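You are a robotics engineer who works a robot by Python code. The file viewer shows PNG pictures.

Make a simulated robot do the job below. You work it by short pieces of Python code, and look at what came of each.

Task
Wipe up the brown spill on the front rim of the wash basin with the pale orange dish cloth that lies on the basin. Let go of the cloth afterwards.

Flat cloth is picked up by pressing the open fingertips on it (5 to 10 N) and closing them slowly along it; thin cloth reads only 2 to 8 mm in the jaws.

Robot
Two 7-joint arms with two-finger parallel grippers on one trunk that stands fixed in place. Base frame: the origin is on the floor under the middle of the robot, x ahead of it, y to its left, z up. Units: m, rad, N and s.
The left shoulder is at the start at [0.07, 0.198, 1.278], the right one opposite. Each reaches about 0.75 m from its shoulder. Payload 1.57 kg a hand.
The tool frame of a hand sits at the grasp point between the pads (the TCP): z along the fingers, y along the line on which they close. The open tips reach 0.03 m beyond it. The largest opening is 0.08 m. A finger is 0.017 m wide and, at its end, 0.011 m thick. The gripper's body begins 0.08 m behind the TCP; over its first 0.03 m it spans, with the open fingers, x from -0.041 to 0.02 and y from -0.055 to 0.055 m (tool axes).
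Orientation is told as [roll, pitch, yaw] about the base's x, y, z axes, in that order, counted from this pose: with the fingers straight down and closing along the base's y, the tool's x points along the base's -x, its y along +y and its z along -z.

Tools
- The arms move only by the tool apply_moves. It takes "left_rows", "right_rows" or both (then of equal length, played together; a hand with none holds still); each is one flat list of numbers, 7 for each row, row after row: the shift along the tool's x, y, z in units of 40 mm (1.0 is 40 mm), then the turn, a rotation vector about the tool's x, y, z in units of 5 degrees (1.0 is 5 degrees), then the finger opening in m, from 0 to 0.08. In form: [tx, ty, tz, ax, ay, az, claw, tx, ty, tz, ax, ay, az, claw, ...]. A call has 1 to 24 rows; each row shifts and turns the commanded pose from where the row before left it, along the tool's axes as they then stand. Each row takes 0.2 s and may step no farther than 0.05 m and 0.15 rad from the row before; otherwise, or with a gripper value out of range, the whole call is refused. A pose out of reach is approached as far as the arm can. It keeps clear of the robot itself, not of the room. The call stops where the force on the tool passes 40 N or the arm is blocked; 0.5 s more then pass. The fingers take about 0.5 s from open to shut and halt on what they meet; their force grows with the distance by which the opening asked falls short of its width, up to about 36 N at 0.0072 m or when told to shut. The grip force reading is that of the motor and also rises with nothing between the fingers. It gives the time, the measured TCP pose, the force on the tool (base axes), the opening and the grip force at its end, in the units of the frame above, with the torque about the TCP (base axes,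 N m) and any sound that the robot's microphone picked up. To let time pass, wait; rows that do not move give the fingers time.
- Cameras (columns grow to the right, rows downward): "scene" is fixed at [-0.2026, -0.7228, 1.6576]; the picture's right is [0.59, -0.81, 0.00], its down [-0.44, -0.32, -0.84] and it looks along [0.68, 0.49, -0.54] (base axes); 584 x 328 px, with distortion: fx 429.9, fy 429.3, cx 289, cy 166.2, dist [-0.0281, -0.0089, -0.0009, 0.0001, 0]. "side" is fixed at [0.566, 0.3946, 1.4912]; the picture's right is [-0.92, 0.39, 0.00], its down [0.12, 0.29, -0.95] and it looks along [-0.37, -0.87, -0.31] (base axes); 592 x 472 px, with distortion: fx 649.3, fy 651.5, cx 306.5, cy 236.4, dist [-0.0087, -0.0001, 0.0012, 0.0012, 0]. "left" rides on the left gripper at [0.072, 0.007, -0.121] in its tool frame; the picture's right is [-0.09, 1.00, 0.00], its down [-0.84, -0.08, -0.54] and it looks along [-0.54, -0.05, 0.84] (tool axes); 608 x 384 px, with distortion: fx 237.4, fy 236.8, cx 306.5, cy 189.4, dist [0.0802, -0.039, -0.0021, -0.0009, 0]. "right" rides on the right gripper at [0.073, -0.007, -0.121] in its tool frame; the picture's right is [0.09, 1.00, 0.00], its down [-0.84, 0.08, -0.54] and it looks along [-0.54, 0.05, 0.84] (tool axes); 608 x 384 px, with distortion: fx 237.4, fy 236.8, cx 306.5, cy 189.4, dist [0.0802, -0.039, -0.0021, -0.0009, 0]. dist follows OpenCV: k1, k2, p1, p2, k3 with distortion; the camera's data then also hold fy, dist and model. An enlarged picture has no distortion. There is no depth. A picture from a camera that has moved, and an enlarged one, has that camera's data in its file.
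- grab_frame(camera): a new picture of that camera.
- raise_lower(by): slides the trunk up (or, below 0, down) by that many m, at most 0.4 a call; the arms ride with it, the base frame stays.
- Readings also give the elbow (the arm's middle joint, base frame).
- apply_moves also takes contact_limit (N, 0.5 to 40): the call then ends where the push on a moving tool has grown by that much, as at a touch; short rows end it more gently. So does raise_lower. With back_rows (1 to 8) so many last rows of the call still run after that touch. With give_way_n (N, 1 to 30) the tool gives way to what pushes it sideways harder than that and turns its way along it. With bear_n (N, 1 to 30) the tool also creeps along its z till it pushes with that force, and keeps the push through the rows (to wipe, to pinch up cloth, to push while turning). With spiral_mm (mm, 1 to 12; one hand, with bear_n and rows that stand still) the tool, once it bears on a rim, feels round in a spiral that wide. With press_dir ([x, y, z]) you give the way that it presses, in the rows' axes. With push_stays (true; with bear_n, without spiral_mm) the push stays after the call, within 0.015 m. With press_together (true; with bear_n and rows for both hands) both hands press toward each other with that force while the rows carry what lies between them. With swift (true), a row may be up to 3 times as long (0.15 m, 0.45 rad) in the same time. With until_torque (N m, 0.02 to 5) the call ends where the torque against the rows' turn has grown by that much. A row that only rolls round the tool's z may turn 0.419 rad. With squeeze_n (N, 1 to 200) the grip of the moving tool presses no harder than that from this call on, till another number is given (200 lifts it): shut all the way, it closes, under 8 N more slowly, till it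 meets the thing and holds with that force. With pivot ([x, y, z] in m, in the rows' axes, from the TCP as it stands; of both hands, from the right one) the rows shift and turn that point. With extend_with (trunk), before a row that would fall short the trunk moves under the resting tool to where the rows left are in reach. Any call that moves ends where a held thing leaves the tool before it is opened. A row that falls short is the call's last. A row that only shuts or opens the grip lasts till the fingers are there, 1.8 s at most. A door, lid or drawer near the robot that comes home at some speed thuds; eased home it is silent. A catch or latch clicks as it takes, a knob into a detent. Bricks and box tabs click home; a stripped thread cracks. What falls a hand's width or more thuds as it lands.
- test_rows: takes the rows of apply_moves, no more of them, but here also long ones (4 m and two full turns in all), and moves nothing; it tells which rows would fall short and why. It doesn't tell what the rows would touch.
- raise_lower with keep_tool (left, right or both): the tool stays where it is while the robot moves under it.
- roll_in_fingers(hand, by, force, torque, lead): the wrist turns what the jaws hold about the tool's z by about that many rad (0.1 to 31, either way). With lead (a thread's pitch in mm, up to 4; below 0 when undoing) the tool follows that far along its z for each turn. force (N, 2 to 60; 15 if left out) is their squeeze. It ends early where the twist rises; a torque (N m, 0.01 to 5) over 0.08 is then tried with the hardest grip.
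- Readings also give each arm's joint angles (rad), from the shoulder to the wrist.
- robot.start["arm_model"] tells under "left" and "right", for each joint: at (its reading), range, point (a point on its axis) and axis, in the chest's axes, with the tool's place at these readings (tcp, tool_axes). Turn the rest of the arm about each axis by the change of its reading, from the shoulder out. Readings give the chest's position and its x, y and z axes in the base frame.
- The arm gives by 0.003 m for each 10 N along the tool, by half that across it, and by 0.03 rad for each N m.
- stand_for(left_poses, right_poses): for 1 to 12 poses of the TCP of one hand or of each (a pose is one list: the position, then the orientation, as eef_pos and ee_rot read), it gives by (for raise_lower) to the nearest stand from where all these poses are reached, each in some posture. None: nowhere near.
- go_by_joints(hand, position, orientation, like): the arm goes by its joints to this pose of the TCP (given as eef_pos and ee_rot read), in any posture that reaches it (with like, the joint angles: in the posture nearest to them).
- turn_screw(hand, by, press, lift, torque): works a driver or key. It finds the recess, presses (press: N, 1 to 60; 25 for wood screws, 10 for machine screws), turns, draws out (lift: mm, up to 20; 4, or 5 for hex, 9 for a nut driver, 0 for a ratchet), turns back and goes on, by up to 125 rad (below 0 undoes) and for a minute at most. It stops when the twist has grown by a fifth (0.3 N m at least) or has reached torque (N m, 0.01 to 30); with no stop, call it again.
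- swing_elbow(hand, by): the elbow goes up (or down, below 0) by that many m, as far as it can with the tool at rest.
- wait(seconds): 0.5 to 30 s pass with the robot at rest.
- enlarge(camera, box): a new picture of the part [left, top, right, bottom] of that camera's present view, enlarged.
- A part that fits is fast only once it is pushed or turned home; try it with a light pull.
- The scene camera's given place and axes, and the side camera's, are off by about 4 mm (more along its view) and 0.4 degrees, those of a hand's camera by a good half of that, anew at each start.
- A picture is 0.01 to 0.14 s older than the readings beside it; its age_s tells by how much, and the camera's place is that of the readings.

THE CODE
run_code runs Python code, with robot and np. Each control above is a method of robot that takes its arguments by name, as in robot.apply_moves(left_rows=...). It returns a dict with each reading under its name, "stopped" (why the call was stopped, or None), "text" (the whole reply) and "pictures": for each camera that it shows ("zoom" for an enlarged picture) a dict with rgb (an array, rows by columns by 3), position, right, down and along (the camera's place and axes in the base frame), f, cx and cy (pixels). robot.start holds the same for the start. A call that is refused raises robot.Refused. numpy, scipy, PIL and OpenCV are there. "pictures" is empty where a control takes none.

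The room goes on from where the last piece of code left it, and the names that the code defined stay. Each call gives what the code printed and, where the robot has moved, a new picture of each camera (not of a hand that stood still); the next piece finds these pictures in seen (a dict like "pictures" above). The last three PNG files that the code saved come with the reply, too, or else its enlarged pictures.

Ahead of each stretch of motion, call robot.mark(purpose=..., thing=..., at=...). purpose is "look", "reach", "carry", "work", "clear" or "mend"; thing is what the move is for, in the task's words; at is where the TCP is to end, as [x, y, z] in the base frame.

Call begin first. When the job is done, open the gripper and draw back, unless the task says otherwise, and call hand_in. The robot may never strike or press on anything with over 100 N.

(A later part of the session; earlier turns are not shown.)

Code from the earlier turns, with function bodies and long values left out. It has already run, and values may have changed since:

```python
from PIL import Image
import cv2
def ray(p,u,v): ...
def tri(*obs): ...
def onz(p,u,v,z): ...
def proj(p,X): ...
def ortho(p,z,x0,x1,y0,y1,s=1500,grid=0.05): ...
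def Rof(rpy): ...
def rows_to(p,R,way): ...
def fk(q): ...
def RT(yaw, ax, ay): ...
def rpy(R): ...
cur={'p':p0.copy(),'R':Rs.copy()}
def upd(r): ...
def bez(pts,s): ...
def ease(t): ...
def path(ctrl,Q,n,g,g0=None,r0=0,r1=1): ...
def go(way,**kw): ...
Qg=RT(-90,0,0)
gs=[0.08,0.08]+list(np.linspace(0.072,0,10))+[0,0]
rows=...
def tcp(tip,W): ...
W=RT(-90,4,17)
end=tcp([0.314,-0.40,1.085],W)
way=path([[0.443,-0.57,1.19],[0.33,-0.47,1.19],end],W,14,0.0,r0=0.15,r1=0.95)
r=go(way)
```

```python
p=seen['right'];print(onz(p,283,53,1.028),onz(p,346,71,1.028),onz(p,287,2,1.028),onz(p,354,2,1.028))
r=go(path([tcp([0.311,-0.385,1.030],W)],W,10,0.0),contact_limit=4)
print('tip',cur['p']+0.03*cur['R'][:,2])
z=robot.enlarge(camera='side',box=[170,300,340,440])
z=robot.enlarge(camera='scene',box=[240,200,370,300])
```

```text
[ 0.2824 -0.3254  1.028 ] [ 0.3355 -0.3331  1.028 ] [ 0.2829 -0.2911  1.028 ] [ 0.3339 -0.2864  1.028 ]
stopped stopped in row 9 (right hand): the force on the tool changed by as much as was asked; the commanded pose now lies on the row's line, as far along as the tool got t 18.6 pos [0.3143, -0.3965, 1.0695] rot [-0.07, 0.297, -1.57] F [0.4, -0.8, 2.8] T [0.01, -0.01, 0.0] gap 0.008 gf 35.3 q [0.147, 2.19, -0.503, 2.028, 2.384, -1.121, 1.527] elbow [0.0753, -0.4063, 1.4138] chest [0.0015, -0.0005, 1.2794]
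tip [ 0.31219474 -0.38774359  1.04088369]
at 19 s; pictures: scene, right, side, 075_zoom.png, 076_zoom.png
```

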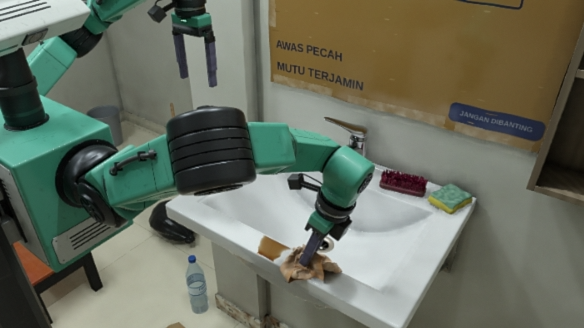

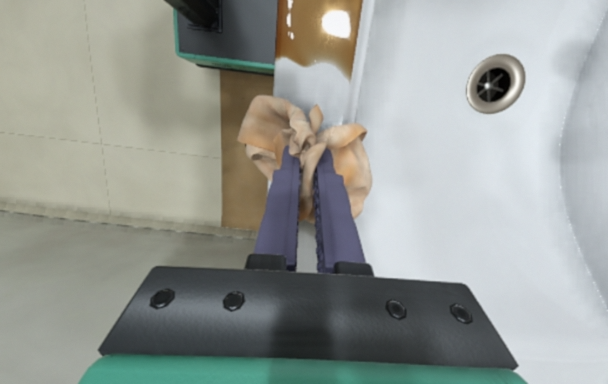

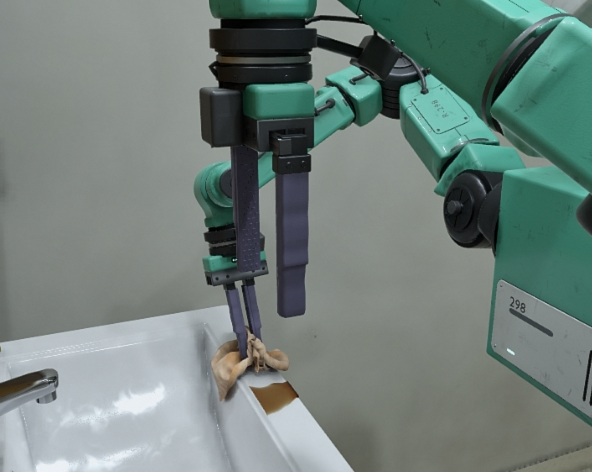

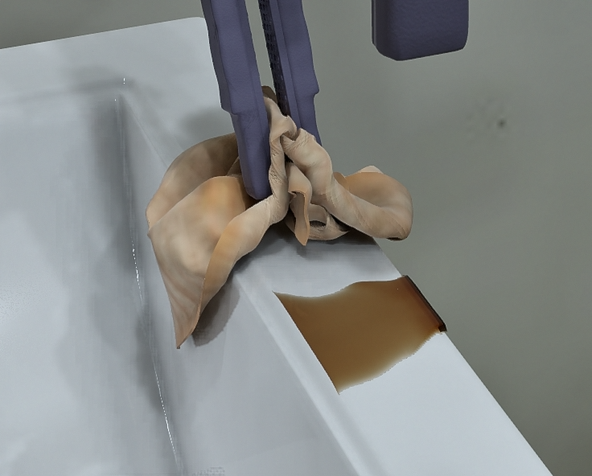

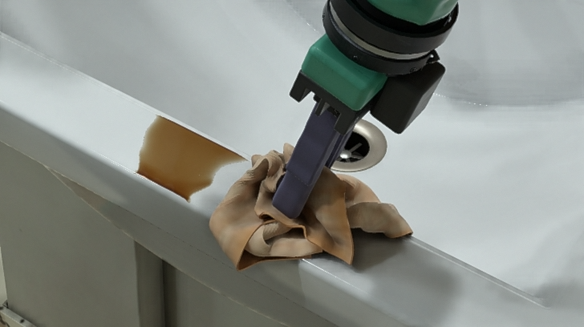

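```python
def wipe(tips,n=6):
    z0=(cur['p']+0.03*cur['R'][:,2])[2]
    way=[(tcp([x,y,z0],W),W,0.0) for x,y in tips]
    t=robot.test_rows(right_rows=rows_to(cur['p'],cur['R'],way))['text'];print(t)
    assert 'every row' in t
    robot.mark(purpose='work',thing='brown spill on the front rim of the wash basin',at=[float(v) for v in way[-1][0]])
    r=go(way,bear_n=n,press_dir=[float(v) for v in cur['R'].T@np.array([0,0,-1.])])
    print('tip',cur['p']+0.03*cur['R'][:,2]);return r
N=18
tips=[(0.312+0.006*min(1,i/5),-0.388+0.163*ease(i/N)) for i in range(1,N+1)]
r=wipe(tips)
z=robot.enlarge(camera='side',box=[200,340,370,472])
z=robot.enlarge(camera='scene',box=[200,190,330,290])
```

```text
every row is in reach
stopped None t 22.8 pos [0.32, -0.236, 1.0678] rot [-0.068, 0.29, -1.57] F [0.1, -2.3, 5.9] T [-0.08, -0.02, -0.02] gap 0.0081 gf 35.3 q [-0.047, 2.229, -0.07, 2.438, 2.288, -0.887, 2.11] elbow [0.1041, -0.4003, 1.4263] chest [0.0011, -0.0005, 1.2794]
tip [ 0.31795476 -0.22744289  1.03911912]
at 23 s; pictures: scene, right, side, 080_zoom.png, 081_zoom.png
```

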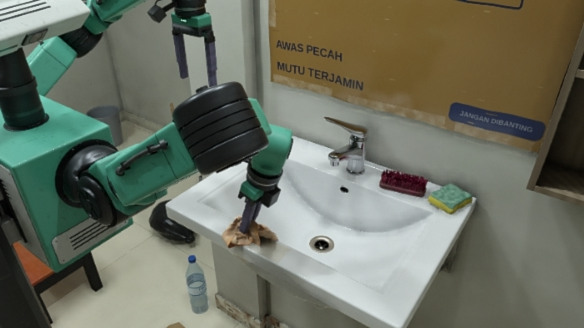

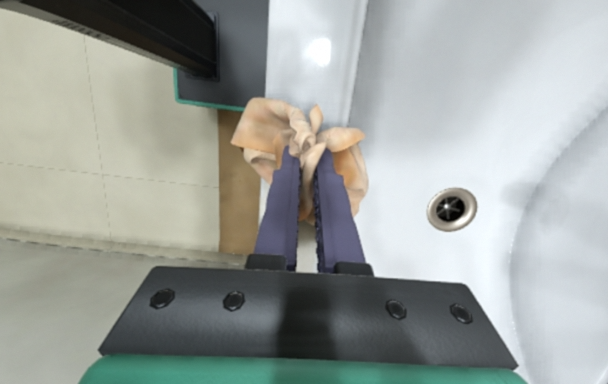

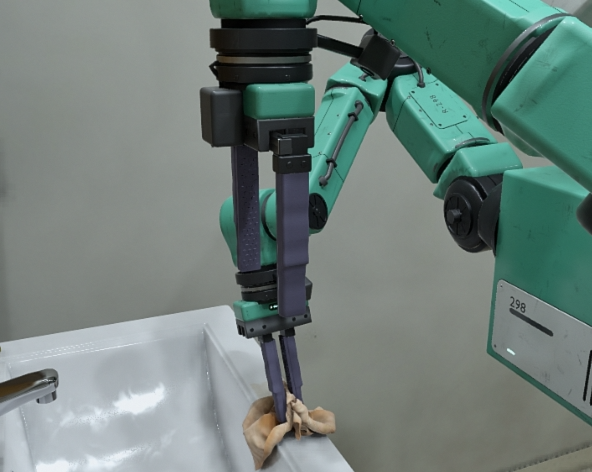

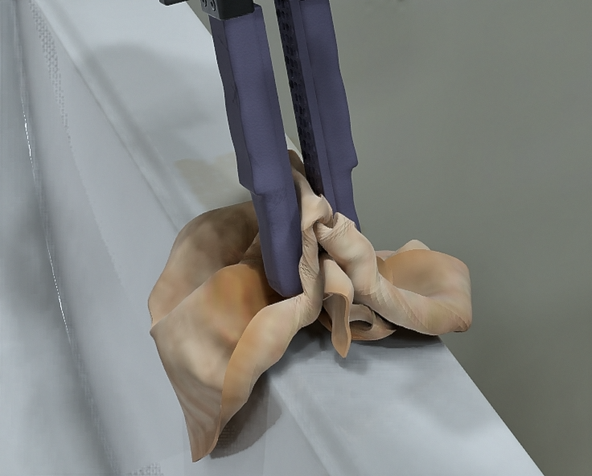

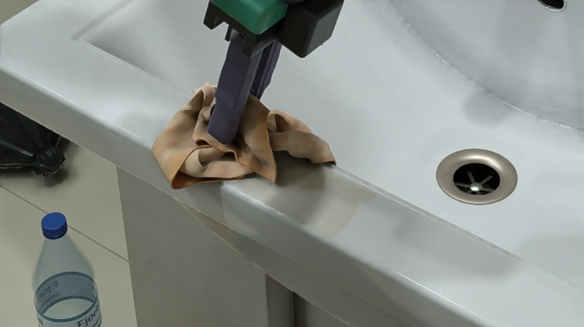

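```python
N=18
tips=[(0.318-0.014*min(1,i/4),-0.2274-0.16*ease(i/N)) for i in range(1,N+1)]
r=wipe(tips)
za=robot.enlarge(camera='side',box=[220,350,360,472])['pictures']['zoom']
zb=robot.enlarge(camera='scene',box=[210,205,320,285])['pictures']['zoom']
zc=robot.enlarge(camera='right',box=[240,0,400,110])['pictures']['zoom']
```

```text
every row is in reach
stopped None t 27.0 pos [0.3055, -0.3925, 1.0678] rot [-0.071, 0.304, -1.571] F [0.0, 2.6, 6.2] T [0.1, -0.02, -0.03] gap 0.0081 gf 35.4 q [0.225, 2.176, -0.564, 2.068, 2.353, -1.127, 1.546] elbow [0.0646, -0.4083, 1.4094] chest [0.0008, 0.0003, 1.2794]
tip [ 0.30337361 -0.38354202  1.03924771]
at 27 s; pictures: scene, right, side, 085_zoom.png, 086_zoom.png, 087_zoom.png
```

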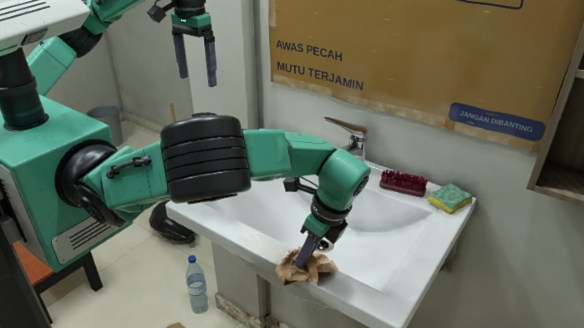

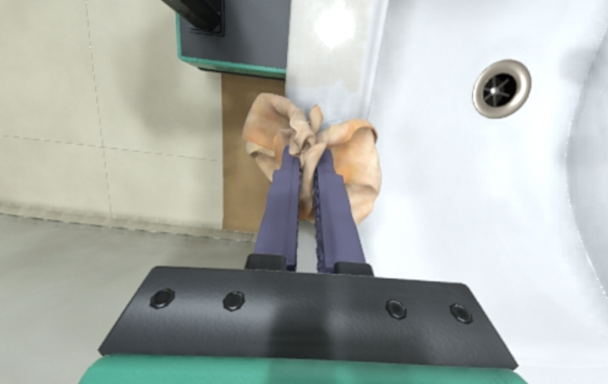

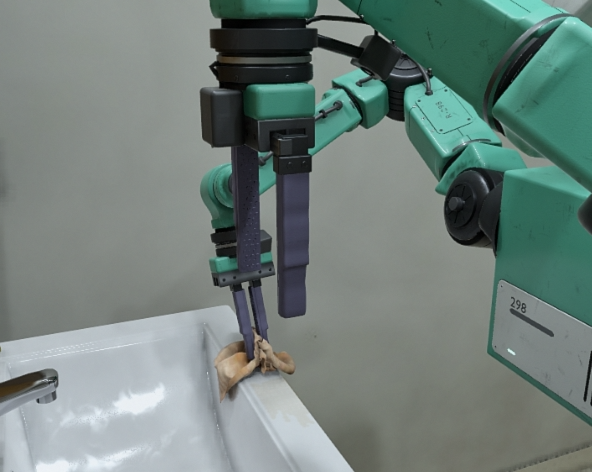

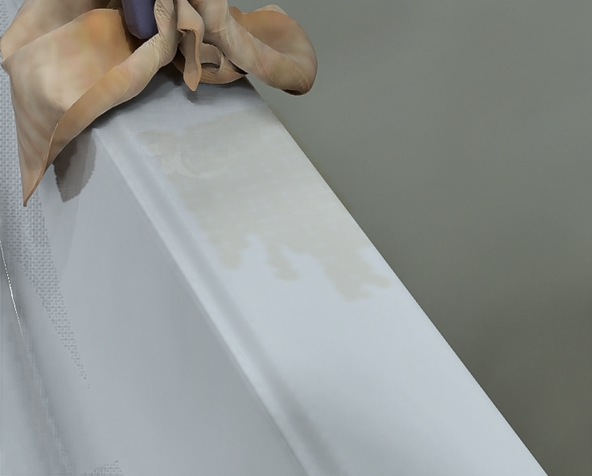

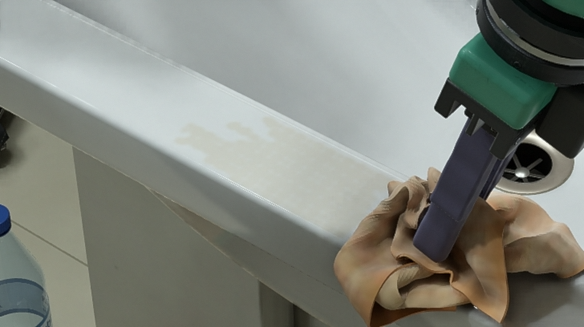

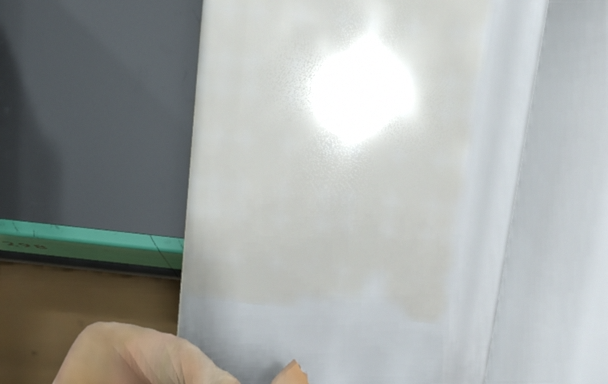

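```python
print([onz(za,*uv,1.028) for uv in ((355,300),(390,285),(232,268),(140,135),(262,112))])
def tint(p):
    im=ortho(p,1.028,0.26,0.37,-0.48,-0.14,s=2500,grid=10).astype(float)
    d=(im[...,0]-im[...,2])/(im.sum(2)/3+1);d=cv2.GaussianBlur(d,(0,0),2)
    ref=np.median(d[120:180,40:120]);print('prof',[(round(-0.14-c/2500,2),round(float(np.mean(d[100:200,c-10:c+10])-ref),3)) for c in range(50,850,50)])
    return np.clip(80+(d-ref)*2000,0,255).astype(np.uint8)
t_prev=[tint(za),tint(zb)]
N=12
tips=[(0.3034+0.014*min(1,i/3),-0.3835+0.165*ease(i/N)) for i in range(1,N+1)]
tips+=[(0.3174-0.009*min(1,i/3),-0.2185-0.172*ease(i/N)) for i in range(1,N+1)]
r=wipe(tips,8)
za=robot.enlarge(camera='side',box=[220,350,360,472])['pictures']['zoom']
zb=robot.enlarge(camera='scene',box=[210,205,320,285])['pictures']['zoom']
zc=robot.enlarge(camera='right',box=[240,0,400,110])['pictures']['zoom']
t_new=[tint(za),tint(zb)]
Image.fromarray(za['rgb']).save('a.png');Image.fromarray(np.vstack([zb['rgb'],zc['rgb'][:,:584]])).save('b.png')
Image.fromarray(np.vstack([t_prev[0],t_new[0],t_prev[1],t_new[1]])).save('c.png')
```

```text
[array([ 0.3056, -0.2259,  1.028 ]), array([ 0.2925, -0.229 ,  1.028 ]), array([ 0.3347, -0.2567,  1.028 ]), array([ 0.3366, -0.3435,  1.028 ]), array([ 0.2925, -0.3414,  1.028 ])]
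prof [(-0.16, 0.0), (-0.18, 0.001), (-0.2, 0.0), (-0.22, 0.001), (-0.24, 0.025), (-0.26, 0.048), (-0.28, 0.063), (-0.3, 0.065), (-0.32, 0.07), (-0.34, 0.07), (-0.36, 0.04), (-0.38, 0.49), (-0.4, 0.516), (-0.42, 0.405), (-0.44, 0.309), (-0.46, 0.079)]
prof [(-0.16, 0.0), (-0.18, -0.0), (-0.2, -0.0), (-0.22, 0.001), (-0.24, 0.026), (-0.26, 0.049), (-0.28, 0.061), (-0.3, 0.063), (-0.32, 0.067), (-0.34, 0.125), (-0.36, 0.518), (-0.38, 0.126), (-0.4, 0.719), (-0.42, 0.621), (-0.44, 0.303), (-0.46, 0.057)]
every row is in reach
stopped None t 32.4 pos [0.311, -0.3983, 1.0687] rot [-0.066, 0.3, -1.57] F [1.2, 1.9, 6.3] T [0.09, 0.02, -0.05] gap 0.0081 gf 35.6 q [0.26, 2.128, -0.574, 2.042, 2.306, -1.164, 1.566] elbow [0.0643, -0.4191, 1.4012] chest [0.0007, 0.0008, 1.2794]
tip [ 0.30901439 -0.38945527  1.0401023 ]
prof [(-0.16, 0.0), (-0.18, 0.001), (-0.2, 0.0), (-0.22, 0.002), (-0.24, 0.019), (-0.26, 0.035), (-0.28, 0.046), (-0.3, 0.047), (-0.32, 0.047), (-0.34, 0.052), (-0.36, 0.024), (-0.38, 0.385), (-0.4, 0.458), (-0.42, 0.39), (-0.44, 0.235), (-0.46, 0.079)]
prof [(-0.16, 0.001), (-0.18, 0.0), (-0.2, 0.0), (-0.22, 0.002), (-0.24, 0.019), (-0.26, 0.035), (-0.28, 0.044), (-0.3, 0.045), (-0.32, 0.047), (-0.34, 0.031), (-0.36, 0.733), (-0.38, 0.222), (-0.4, 0.885), (-0.42, 0.703), (-0.44, 0.356), (-0.46, 0.064)]
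at 32 s; pictures: scene, right, side, a.png, b.png, c.png
```

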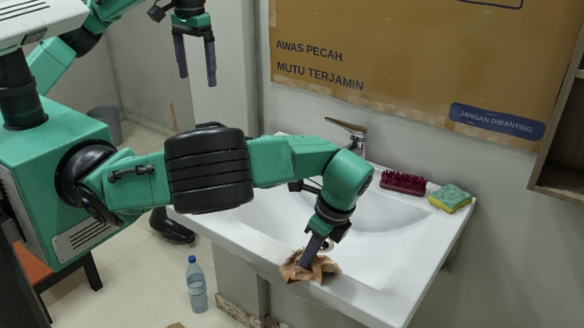

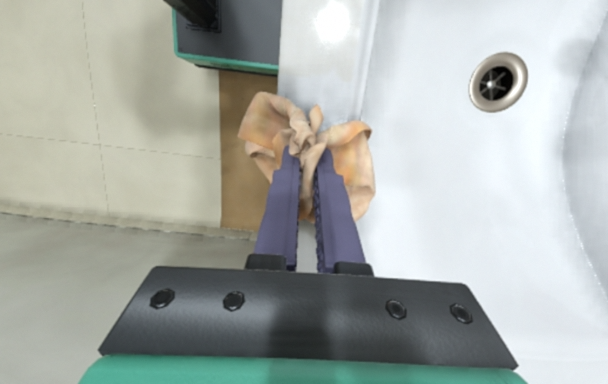

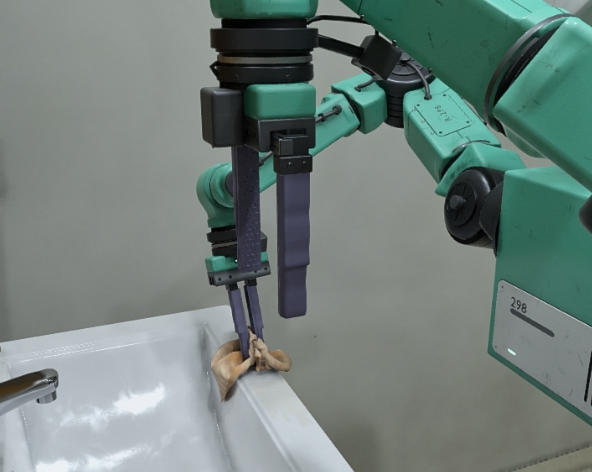

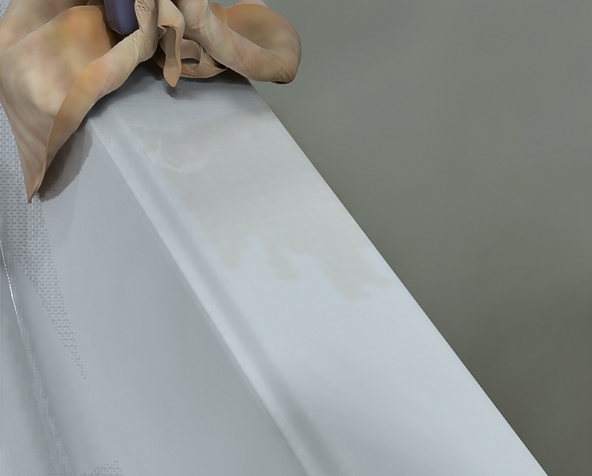

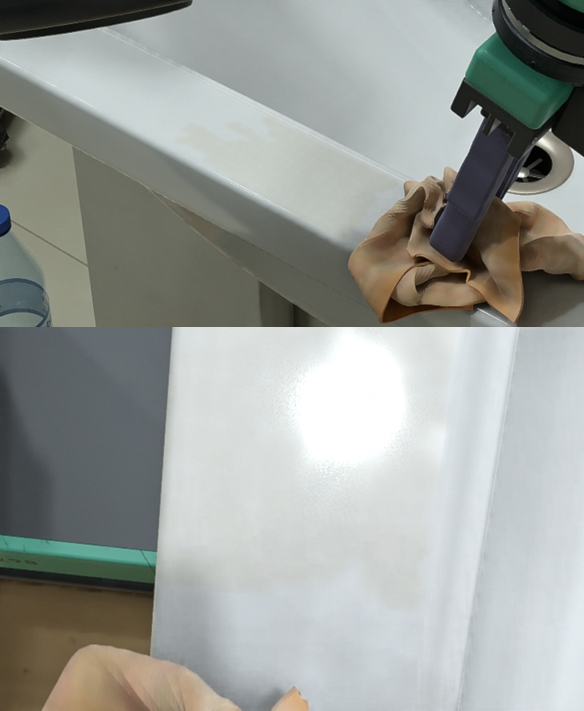

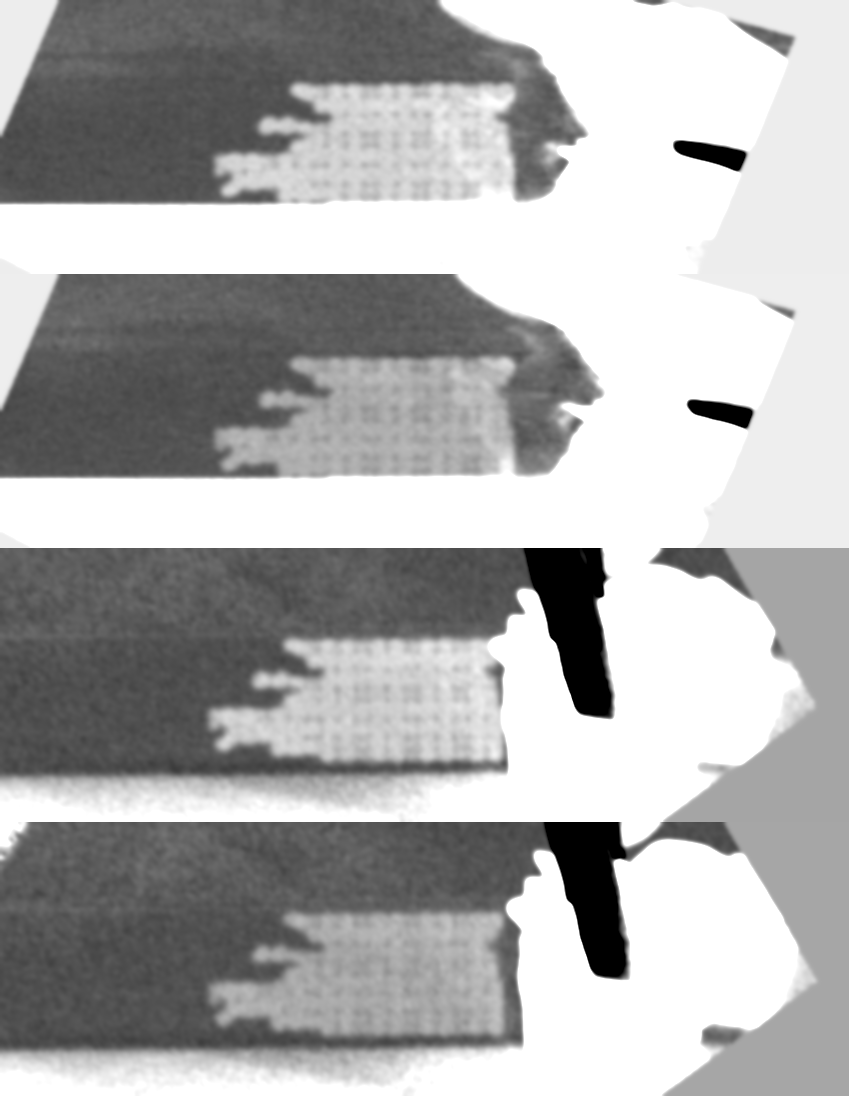

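```python
r=robot.wait(seconds=2);upd(r)
za=robot.enlarge(camera='side',box=[220,350,360,472])['pictures']['zoom']
zb=robot.enlarge(camera='scene',box=[210,205,320,285])['pictures']['zoom']
t3=[tint(za),tint(zb)]
Image.fromarray(np.vstack([t_new[0],t3[0],t_new[1],t3[1]])).save('c.png')
```

```text
stopped None t 34.5 pos [0.3109, -0.3984, 1.0687] rot [-0.066, 0.299, -1.57] F [0.4, 2.3, 6.9] T [0.09, 0.0, -0.02] gap 0.0081 gf 35.8 q [0.26, 2.128, -0.574, 2.042, 2.306, -1.162, 1.566] elbow [0.0627, -0.4206, 1.3982] chest [0.0008, 0.0007, 1.2794]
prof [(-0.16, 0.0), (-0.18, 0.001), (-0.2, 0.001), (-0.22, 0.002), (-0.24, 0.015), (-0.26, 0.029), (-0.28, 0.039), (-0.3, 0.04), (-0.32, 0.041), (-0.34, 0.046), (-0.36, 0.024), (-0.38, 0.38), (-0.4, 0.459), (-0.42, 0.387), (-0.44, 0.238), (-0.46, 0.079)]
prof [(-0.16, 0.0), (-0.18, 0.0), (-0.2, 0.0), (-0.22, 0.001), (-0.24, 0.016), (-0.26, 0.03), (-0.28, 0.036), (-0.3, 0.038), (-0.32, 0.041), (-0.34, 0.028), (-0.36, 0.731), (-0.38, 0.217), (-0.4, 0.886), (-0.42, 0.703), (-0.44, 0.36), (-0.46, 0.065)]
at 34 s; pictures: scene, side, c.png
```

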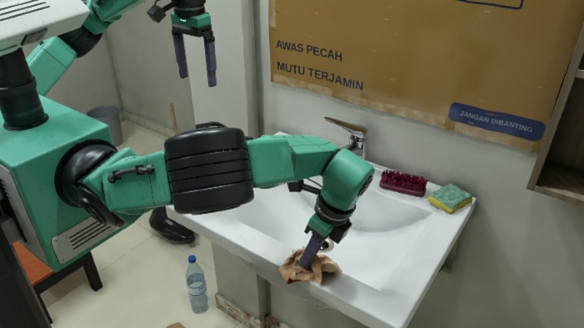

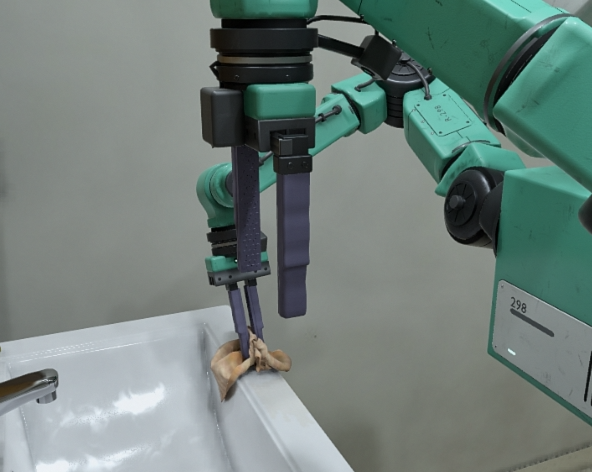

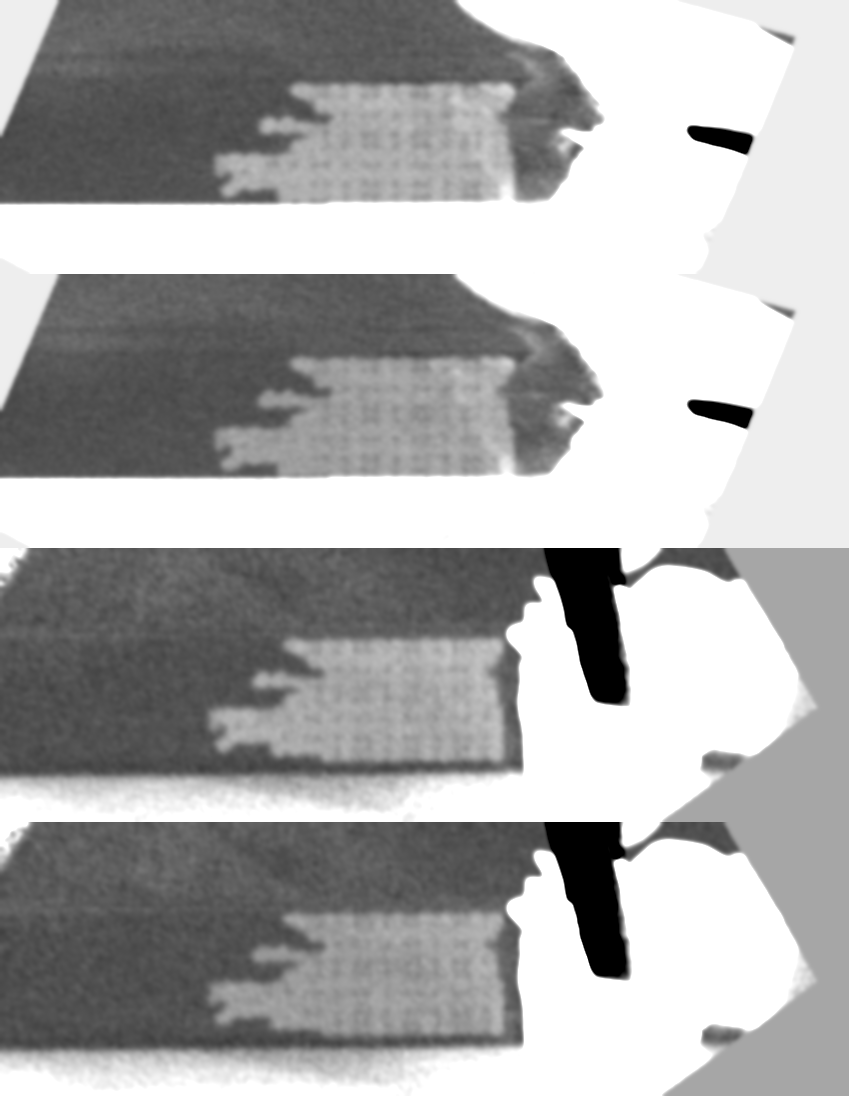

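```python
robot.mark(purpose='carry',thing='pale orange dish cloth',at=[0.443,-0.568,1.071])
way=path([[0.312,-0.41,1.19],[0.455,-0.568,1.20],[0.445,-0.568,1.092]],Qg,15,0.0,r0=0.05,r1=0.8)
print(robot.test_rows(right_rows=rows_to(cur['p'],cur['R'],way))['text'])
r=go(way)
r=go(path([[0.443,-0.568,1.070]],Qg,4,0.0),contact_limit=3)
z=robot.enlarge(camera='side',box=[55,250,245,360])
z=robot.enlarge(camera='scene',box=[360,200,480,310])
```

```text
every row is in reach
stopped None t 38.0 pos [0.4457, -0.5699, 1.0881] rot [0.0, -0.005, -1.569] F [-0.2, -0.5, 0.1] T [-0.02, 0.0, -0.02] gap 0.0083 gf 35.0 q [-0.922, 2.162, 0.4, 0.929, 2.22, -1.337, 1.232] elbow [0.2034, -0.3988, 1.3473] chest [0.0018, -0.0024, 1.2785]
stopped None t 39.4 pos [0.4414, -0.5687, 1.072] rot [-0.002, -0.003, -1.569] F [-0.5, -1.2, 2.7] T [-0.02, 0.01, 0.02] gap 0.0084 gf 35.6 q [-0.937, 2.145, 0.393, 0.963, 2.215, -1.295, 1.244] elbow [0.2021, -0.4022, 1.3431] chest [0.0014, -0.0006, 1.2781]
at 39 s; pictures: scene, right, side, 102_zoom.png, 103_zoom.png
```

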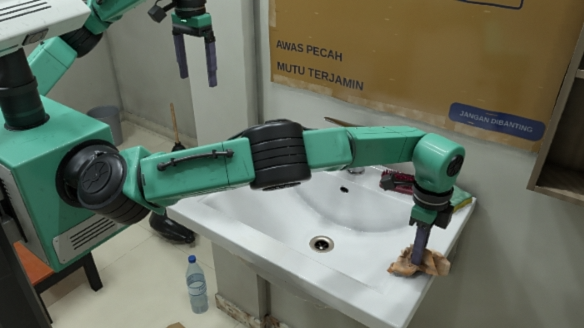

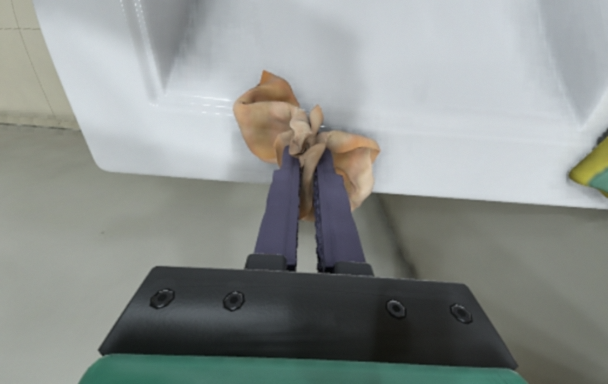

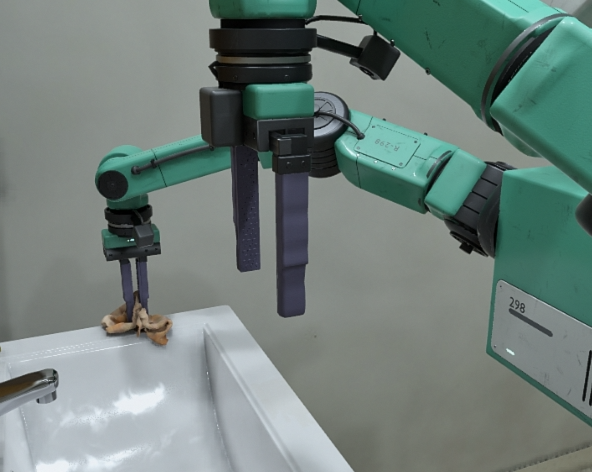

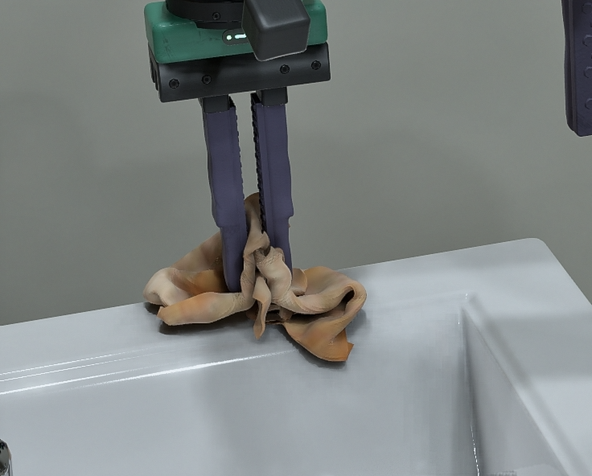

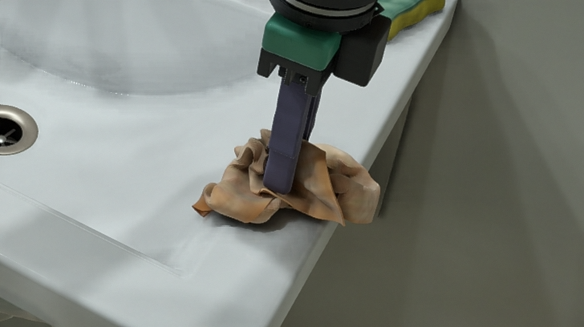

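```python
robot.mark(purpose='clear',thing='pale orange dish cloth',at=[0.43,-0.555,1.20])
p=cur['p'].copy()
way=[(p+[0,0,dz],Qg,g) for dz,g in ((0,0.02),(0,0.035),(0,0.05),(0.001,0.065),(0.003,0.078))]
sv=cur['p'].copy();cur['p']=p+[0,0,0.003]
way+=path([[0.4414,-0.5687,1.16],[0.43,-0.555,1.20]],Qg,8,0.08);cur['p']=sv
r=go(way)
z=robot.enlarge(camera='side',box=[55,250,245,360])
z=robot.enlarge(camera='scene',box=[360,200,480,310])
za=robot.enlarge(camera='side',box=[220,350,360,472])['pictures']['zoom']
t4=tint(za)
```

```text
stopped None t 52.1 pos [0.4331, -0.5554, 1.1991] rot [-0.005, 0.002, -1.571] F [-0.5, 0.2, 0.2] T [0.0, 0.0, -0.02] gap 0.078 gf 0.0 q [-0.63, 2.222, 0.33, 0.942, 2.217, -1.581, 1.257] elbow [0.1877, -0.3926, 1.3865] chest [0.0014, -0.0009, 1.2781]
prof [(-0.16, 0.0), (-0.18, 0.0), (-0.2, 0.0), (-0.22, 0.001), (-0.24, 0.001), (-0.26, 0.001), (-0.28, 0.002), (-0.3, 0.003), (-0.32, 0.003), (-0.34, 0.004), (-0.36, 0.004), (-0.38, 0.004), (-0.4, 0.004), (-0.42, 0.004), (-0.44, 0.047), (-0.46, 0.078)]
at 52 s; pictures: scene, right, side, 106_zoom.png, 107_zoom.png, 108_zoom.png
```

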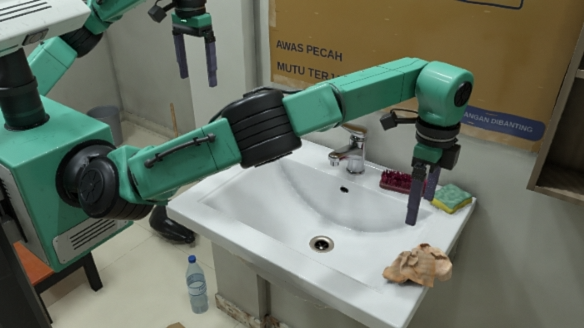

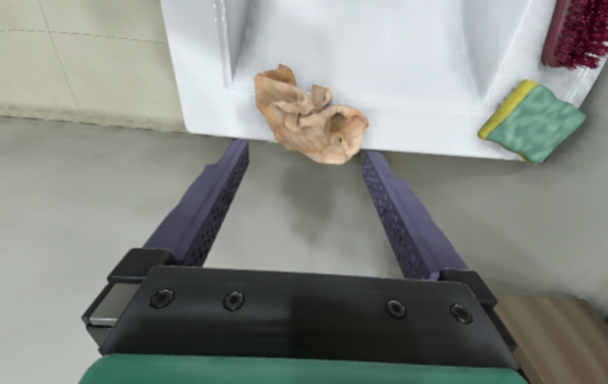

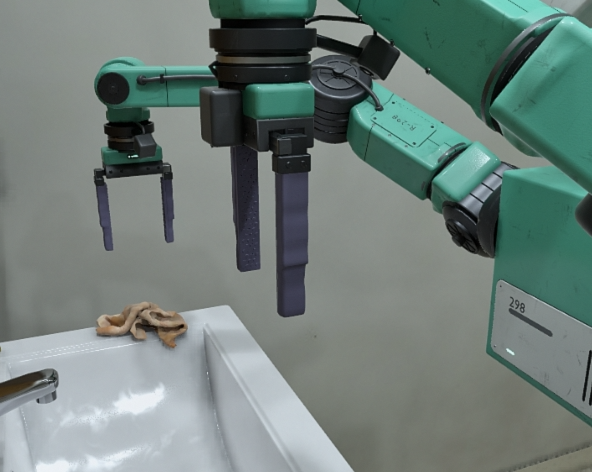

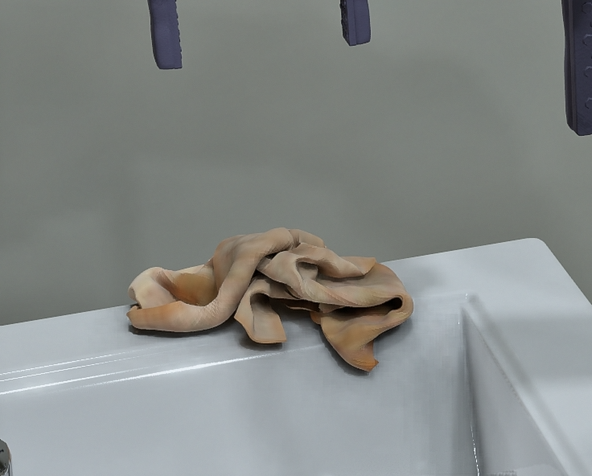

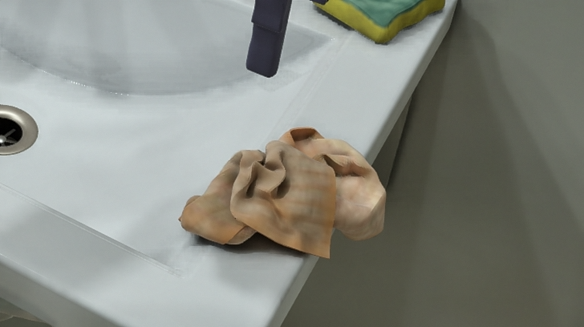

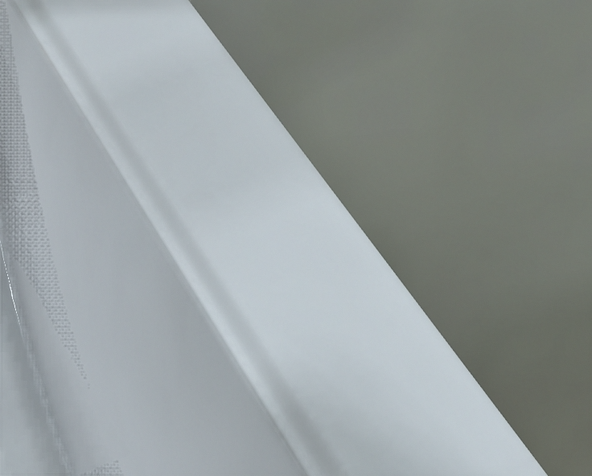

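```python
z=robot.enlarge(camera='scene',box=[215,210,345,300])
z=robot.enlarge(camera='scene',box=[360,200,480,310])
```

```text
at 52 s; pictures: 110_zoom.png, 111_zoom.png
```

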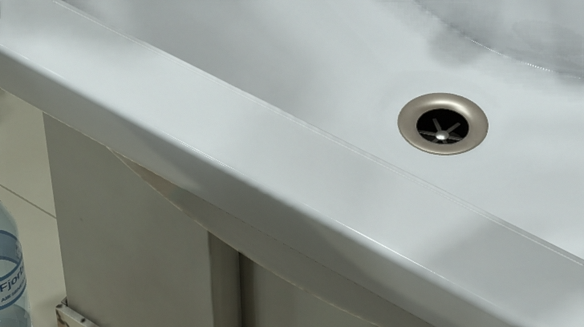

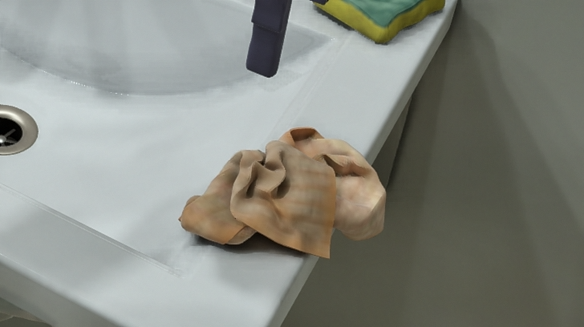

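Request:
hand_in()

```text
Handed in.
```

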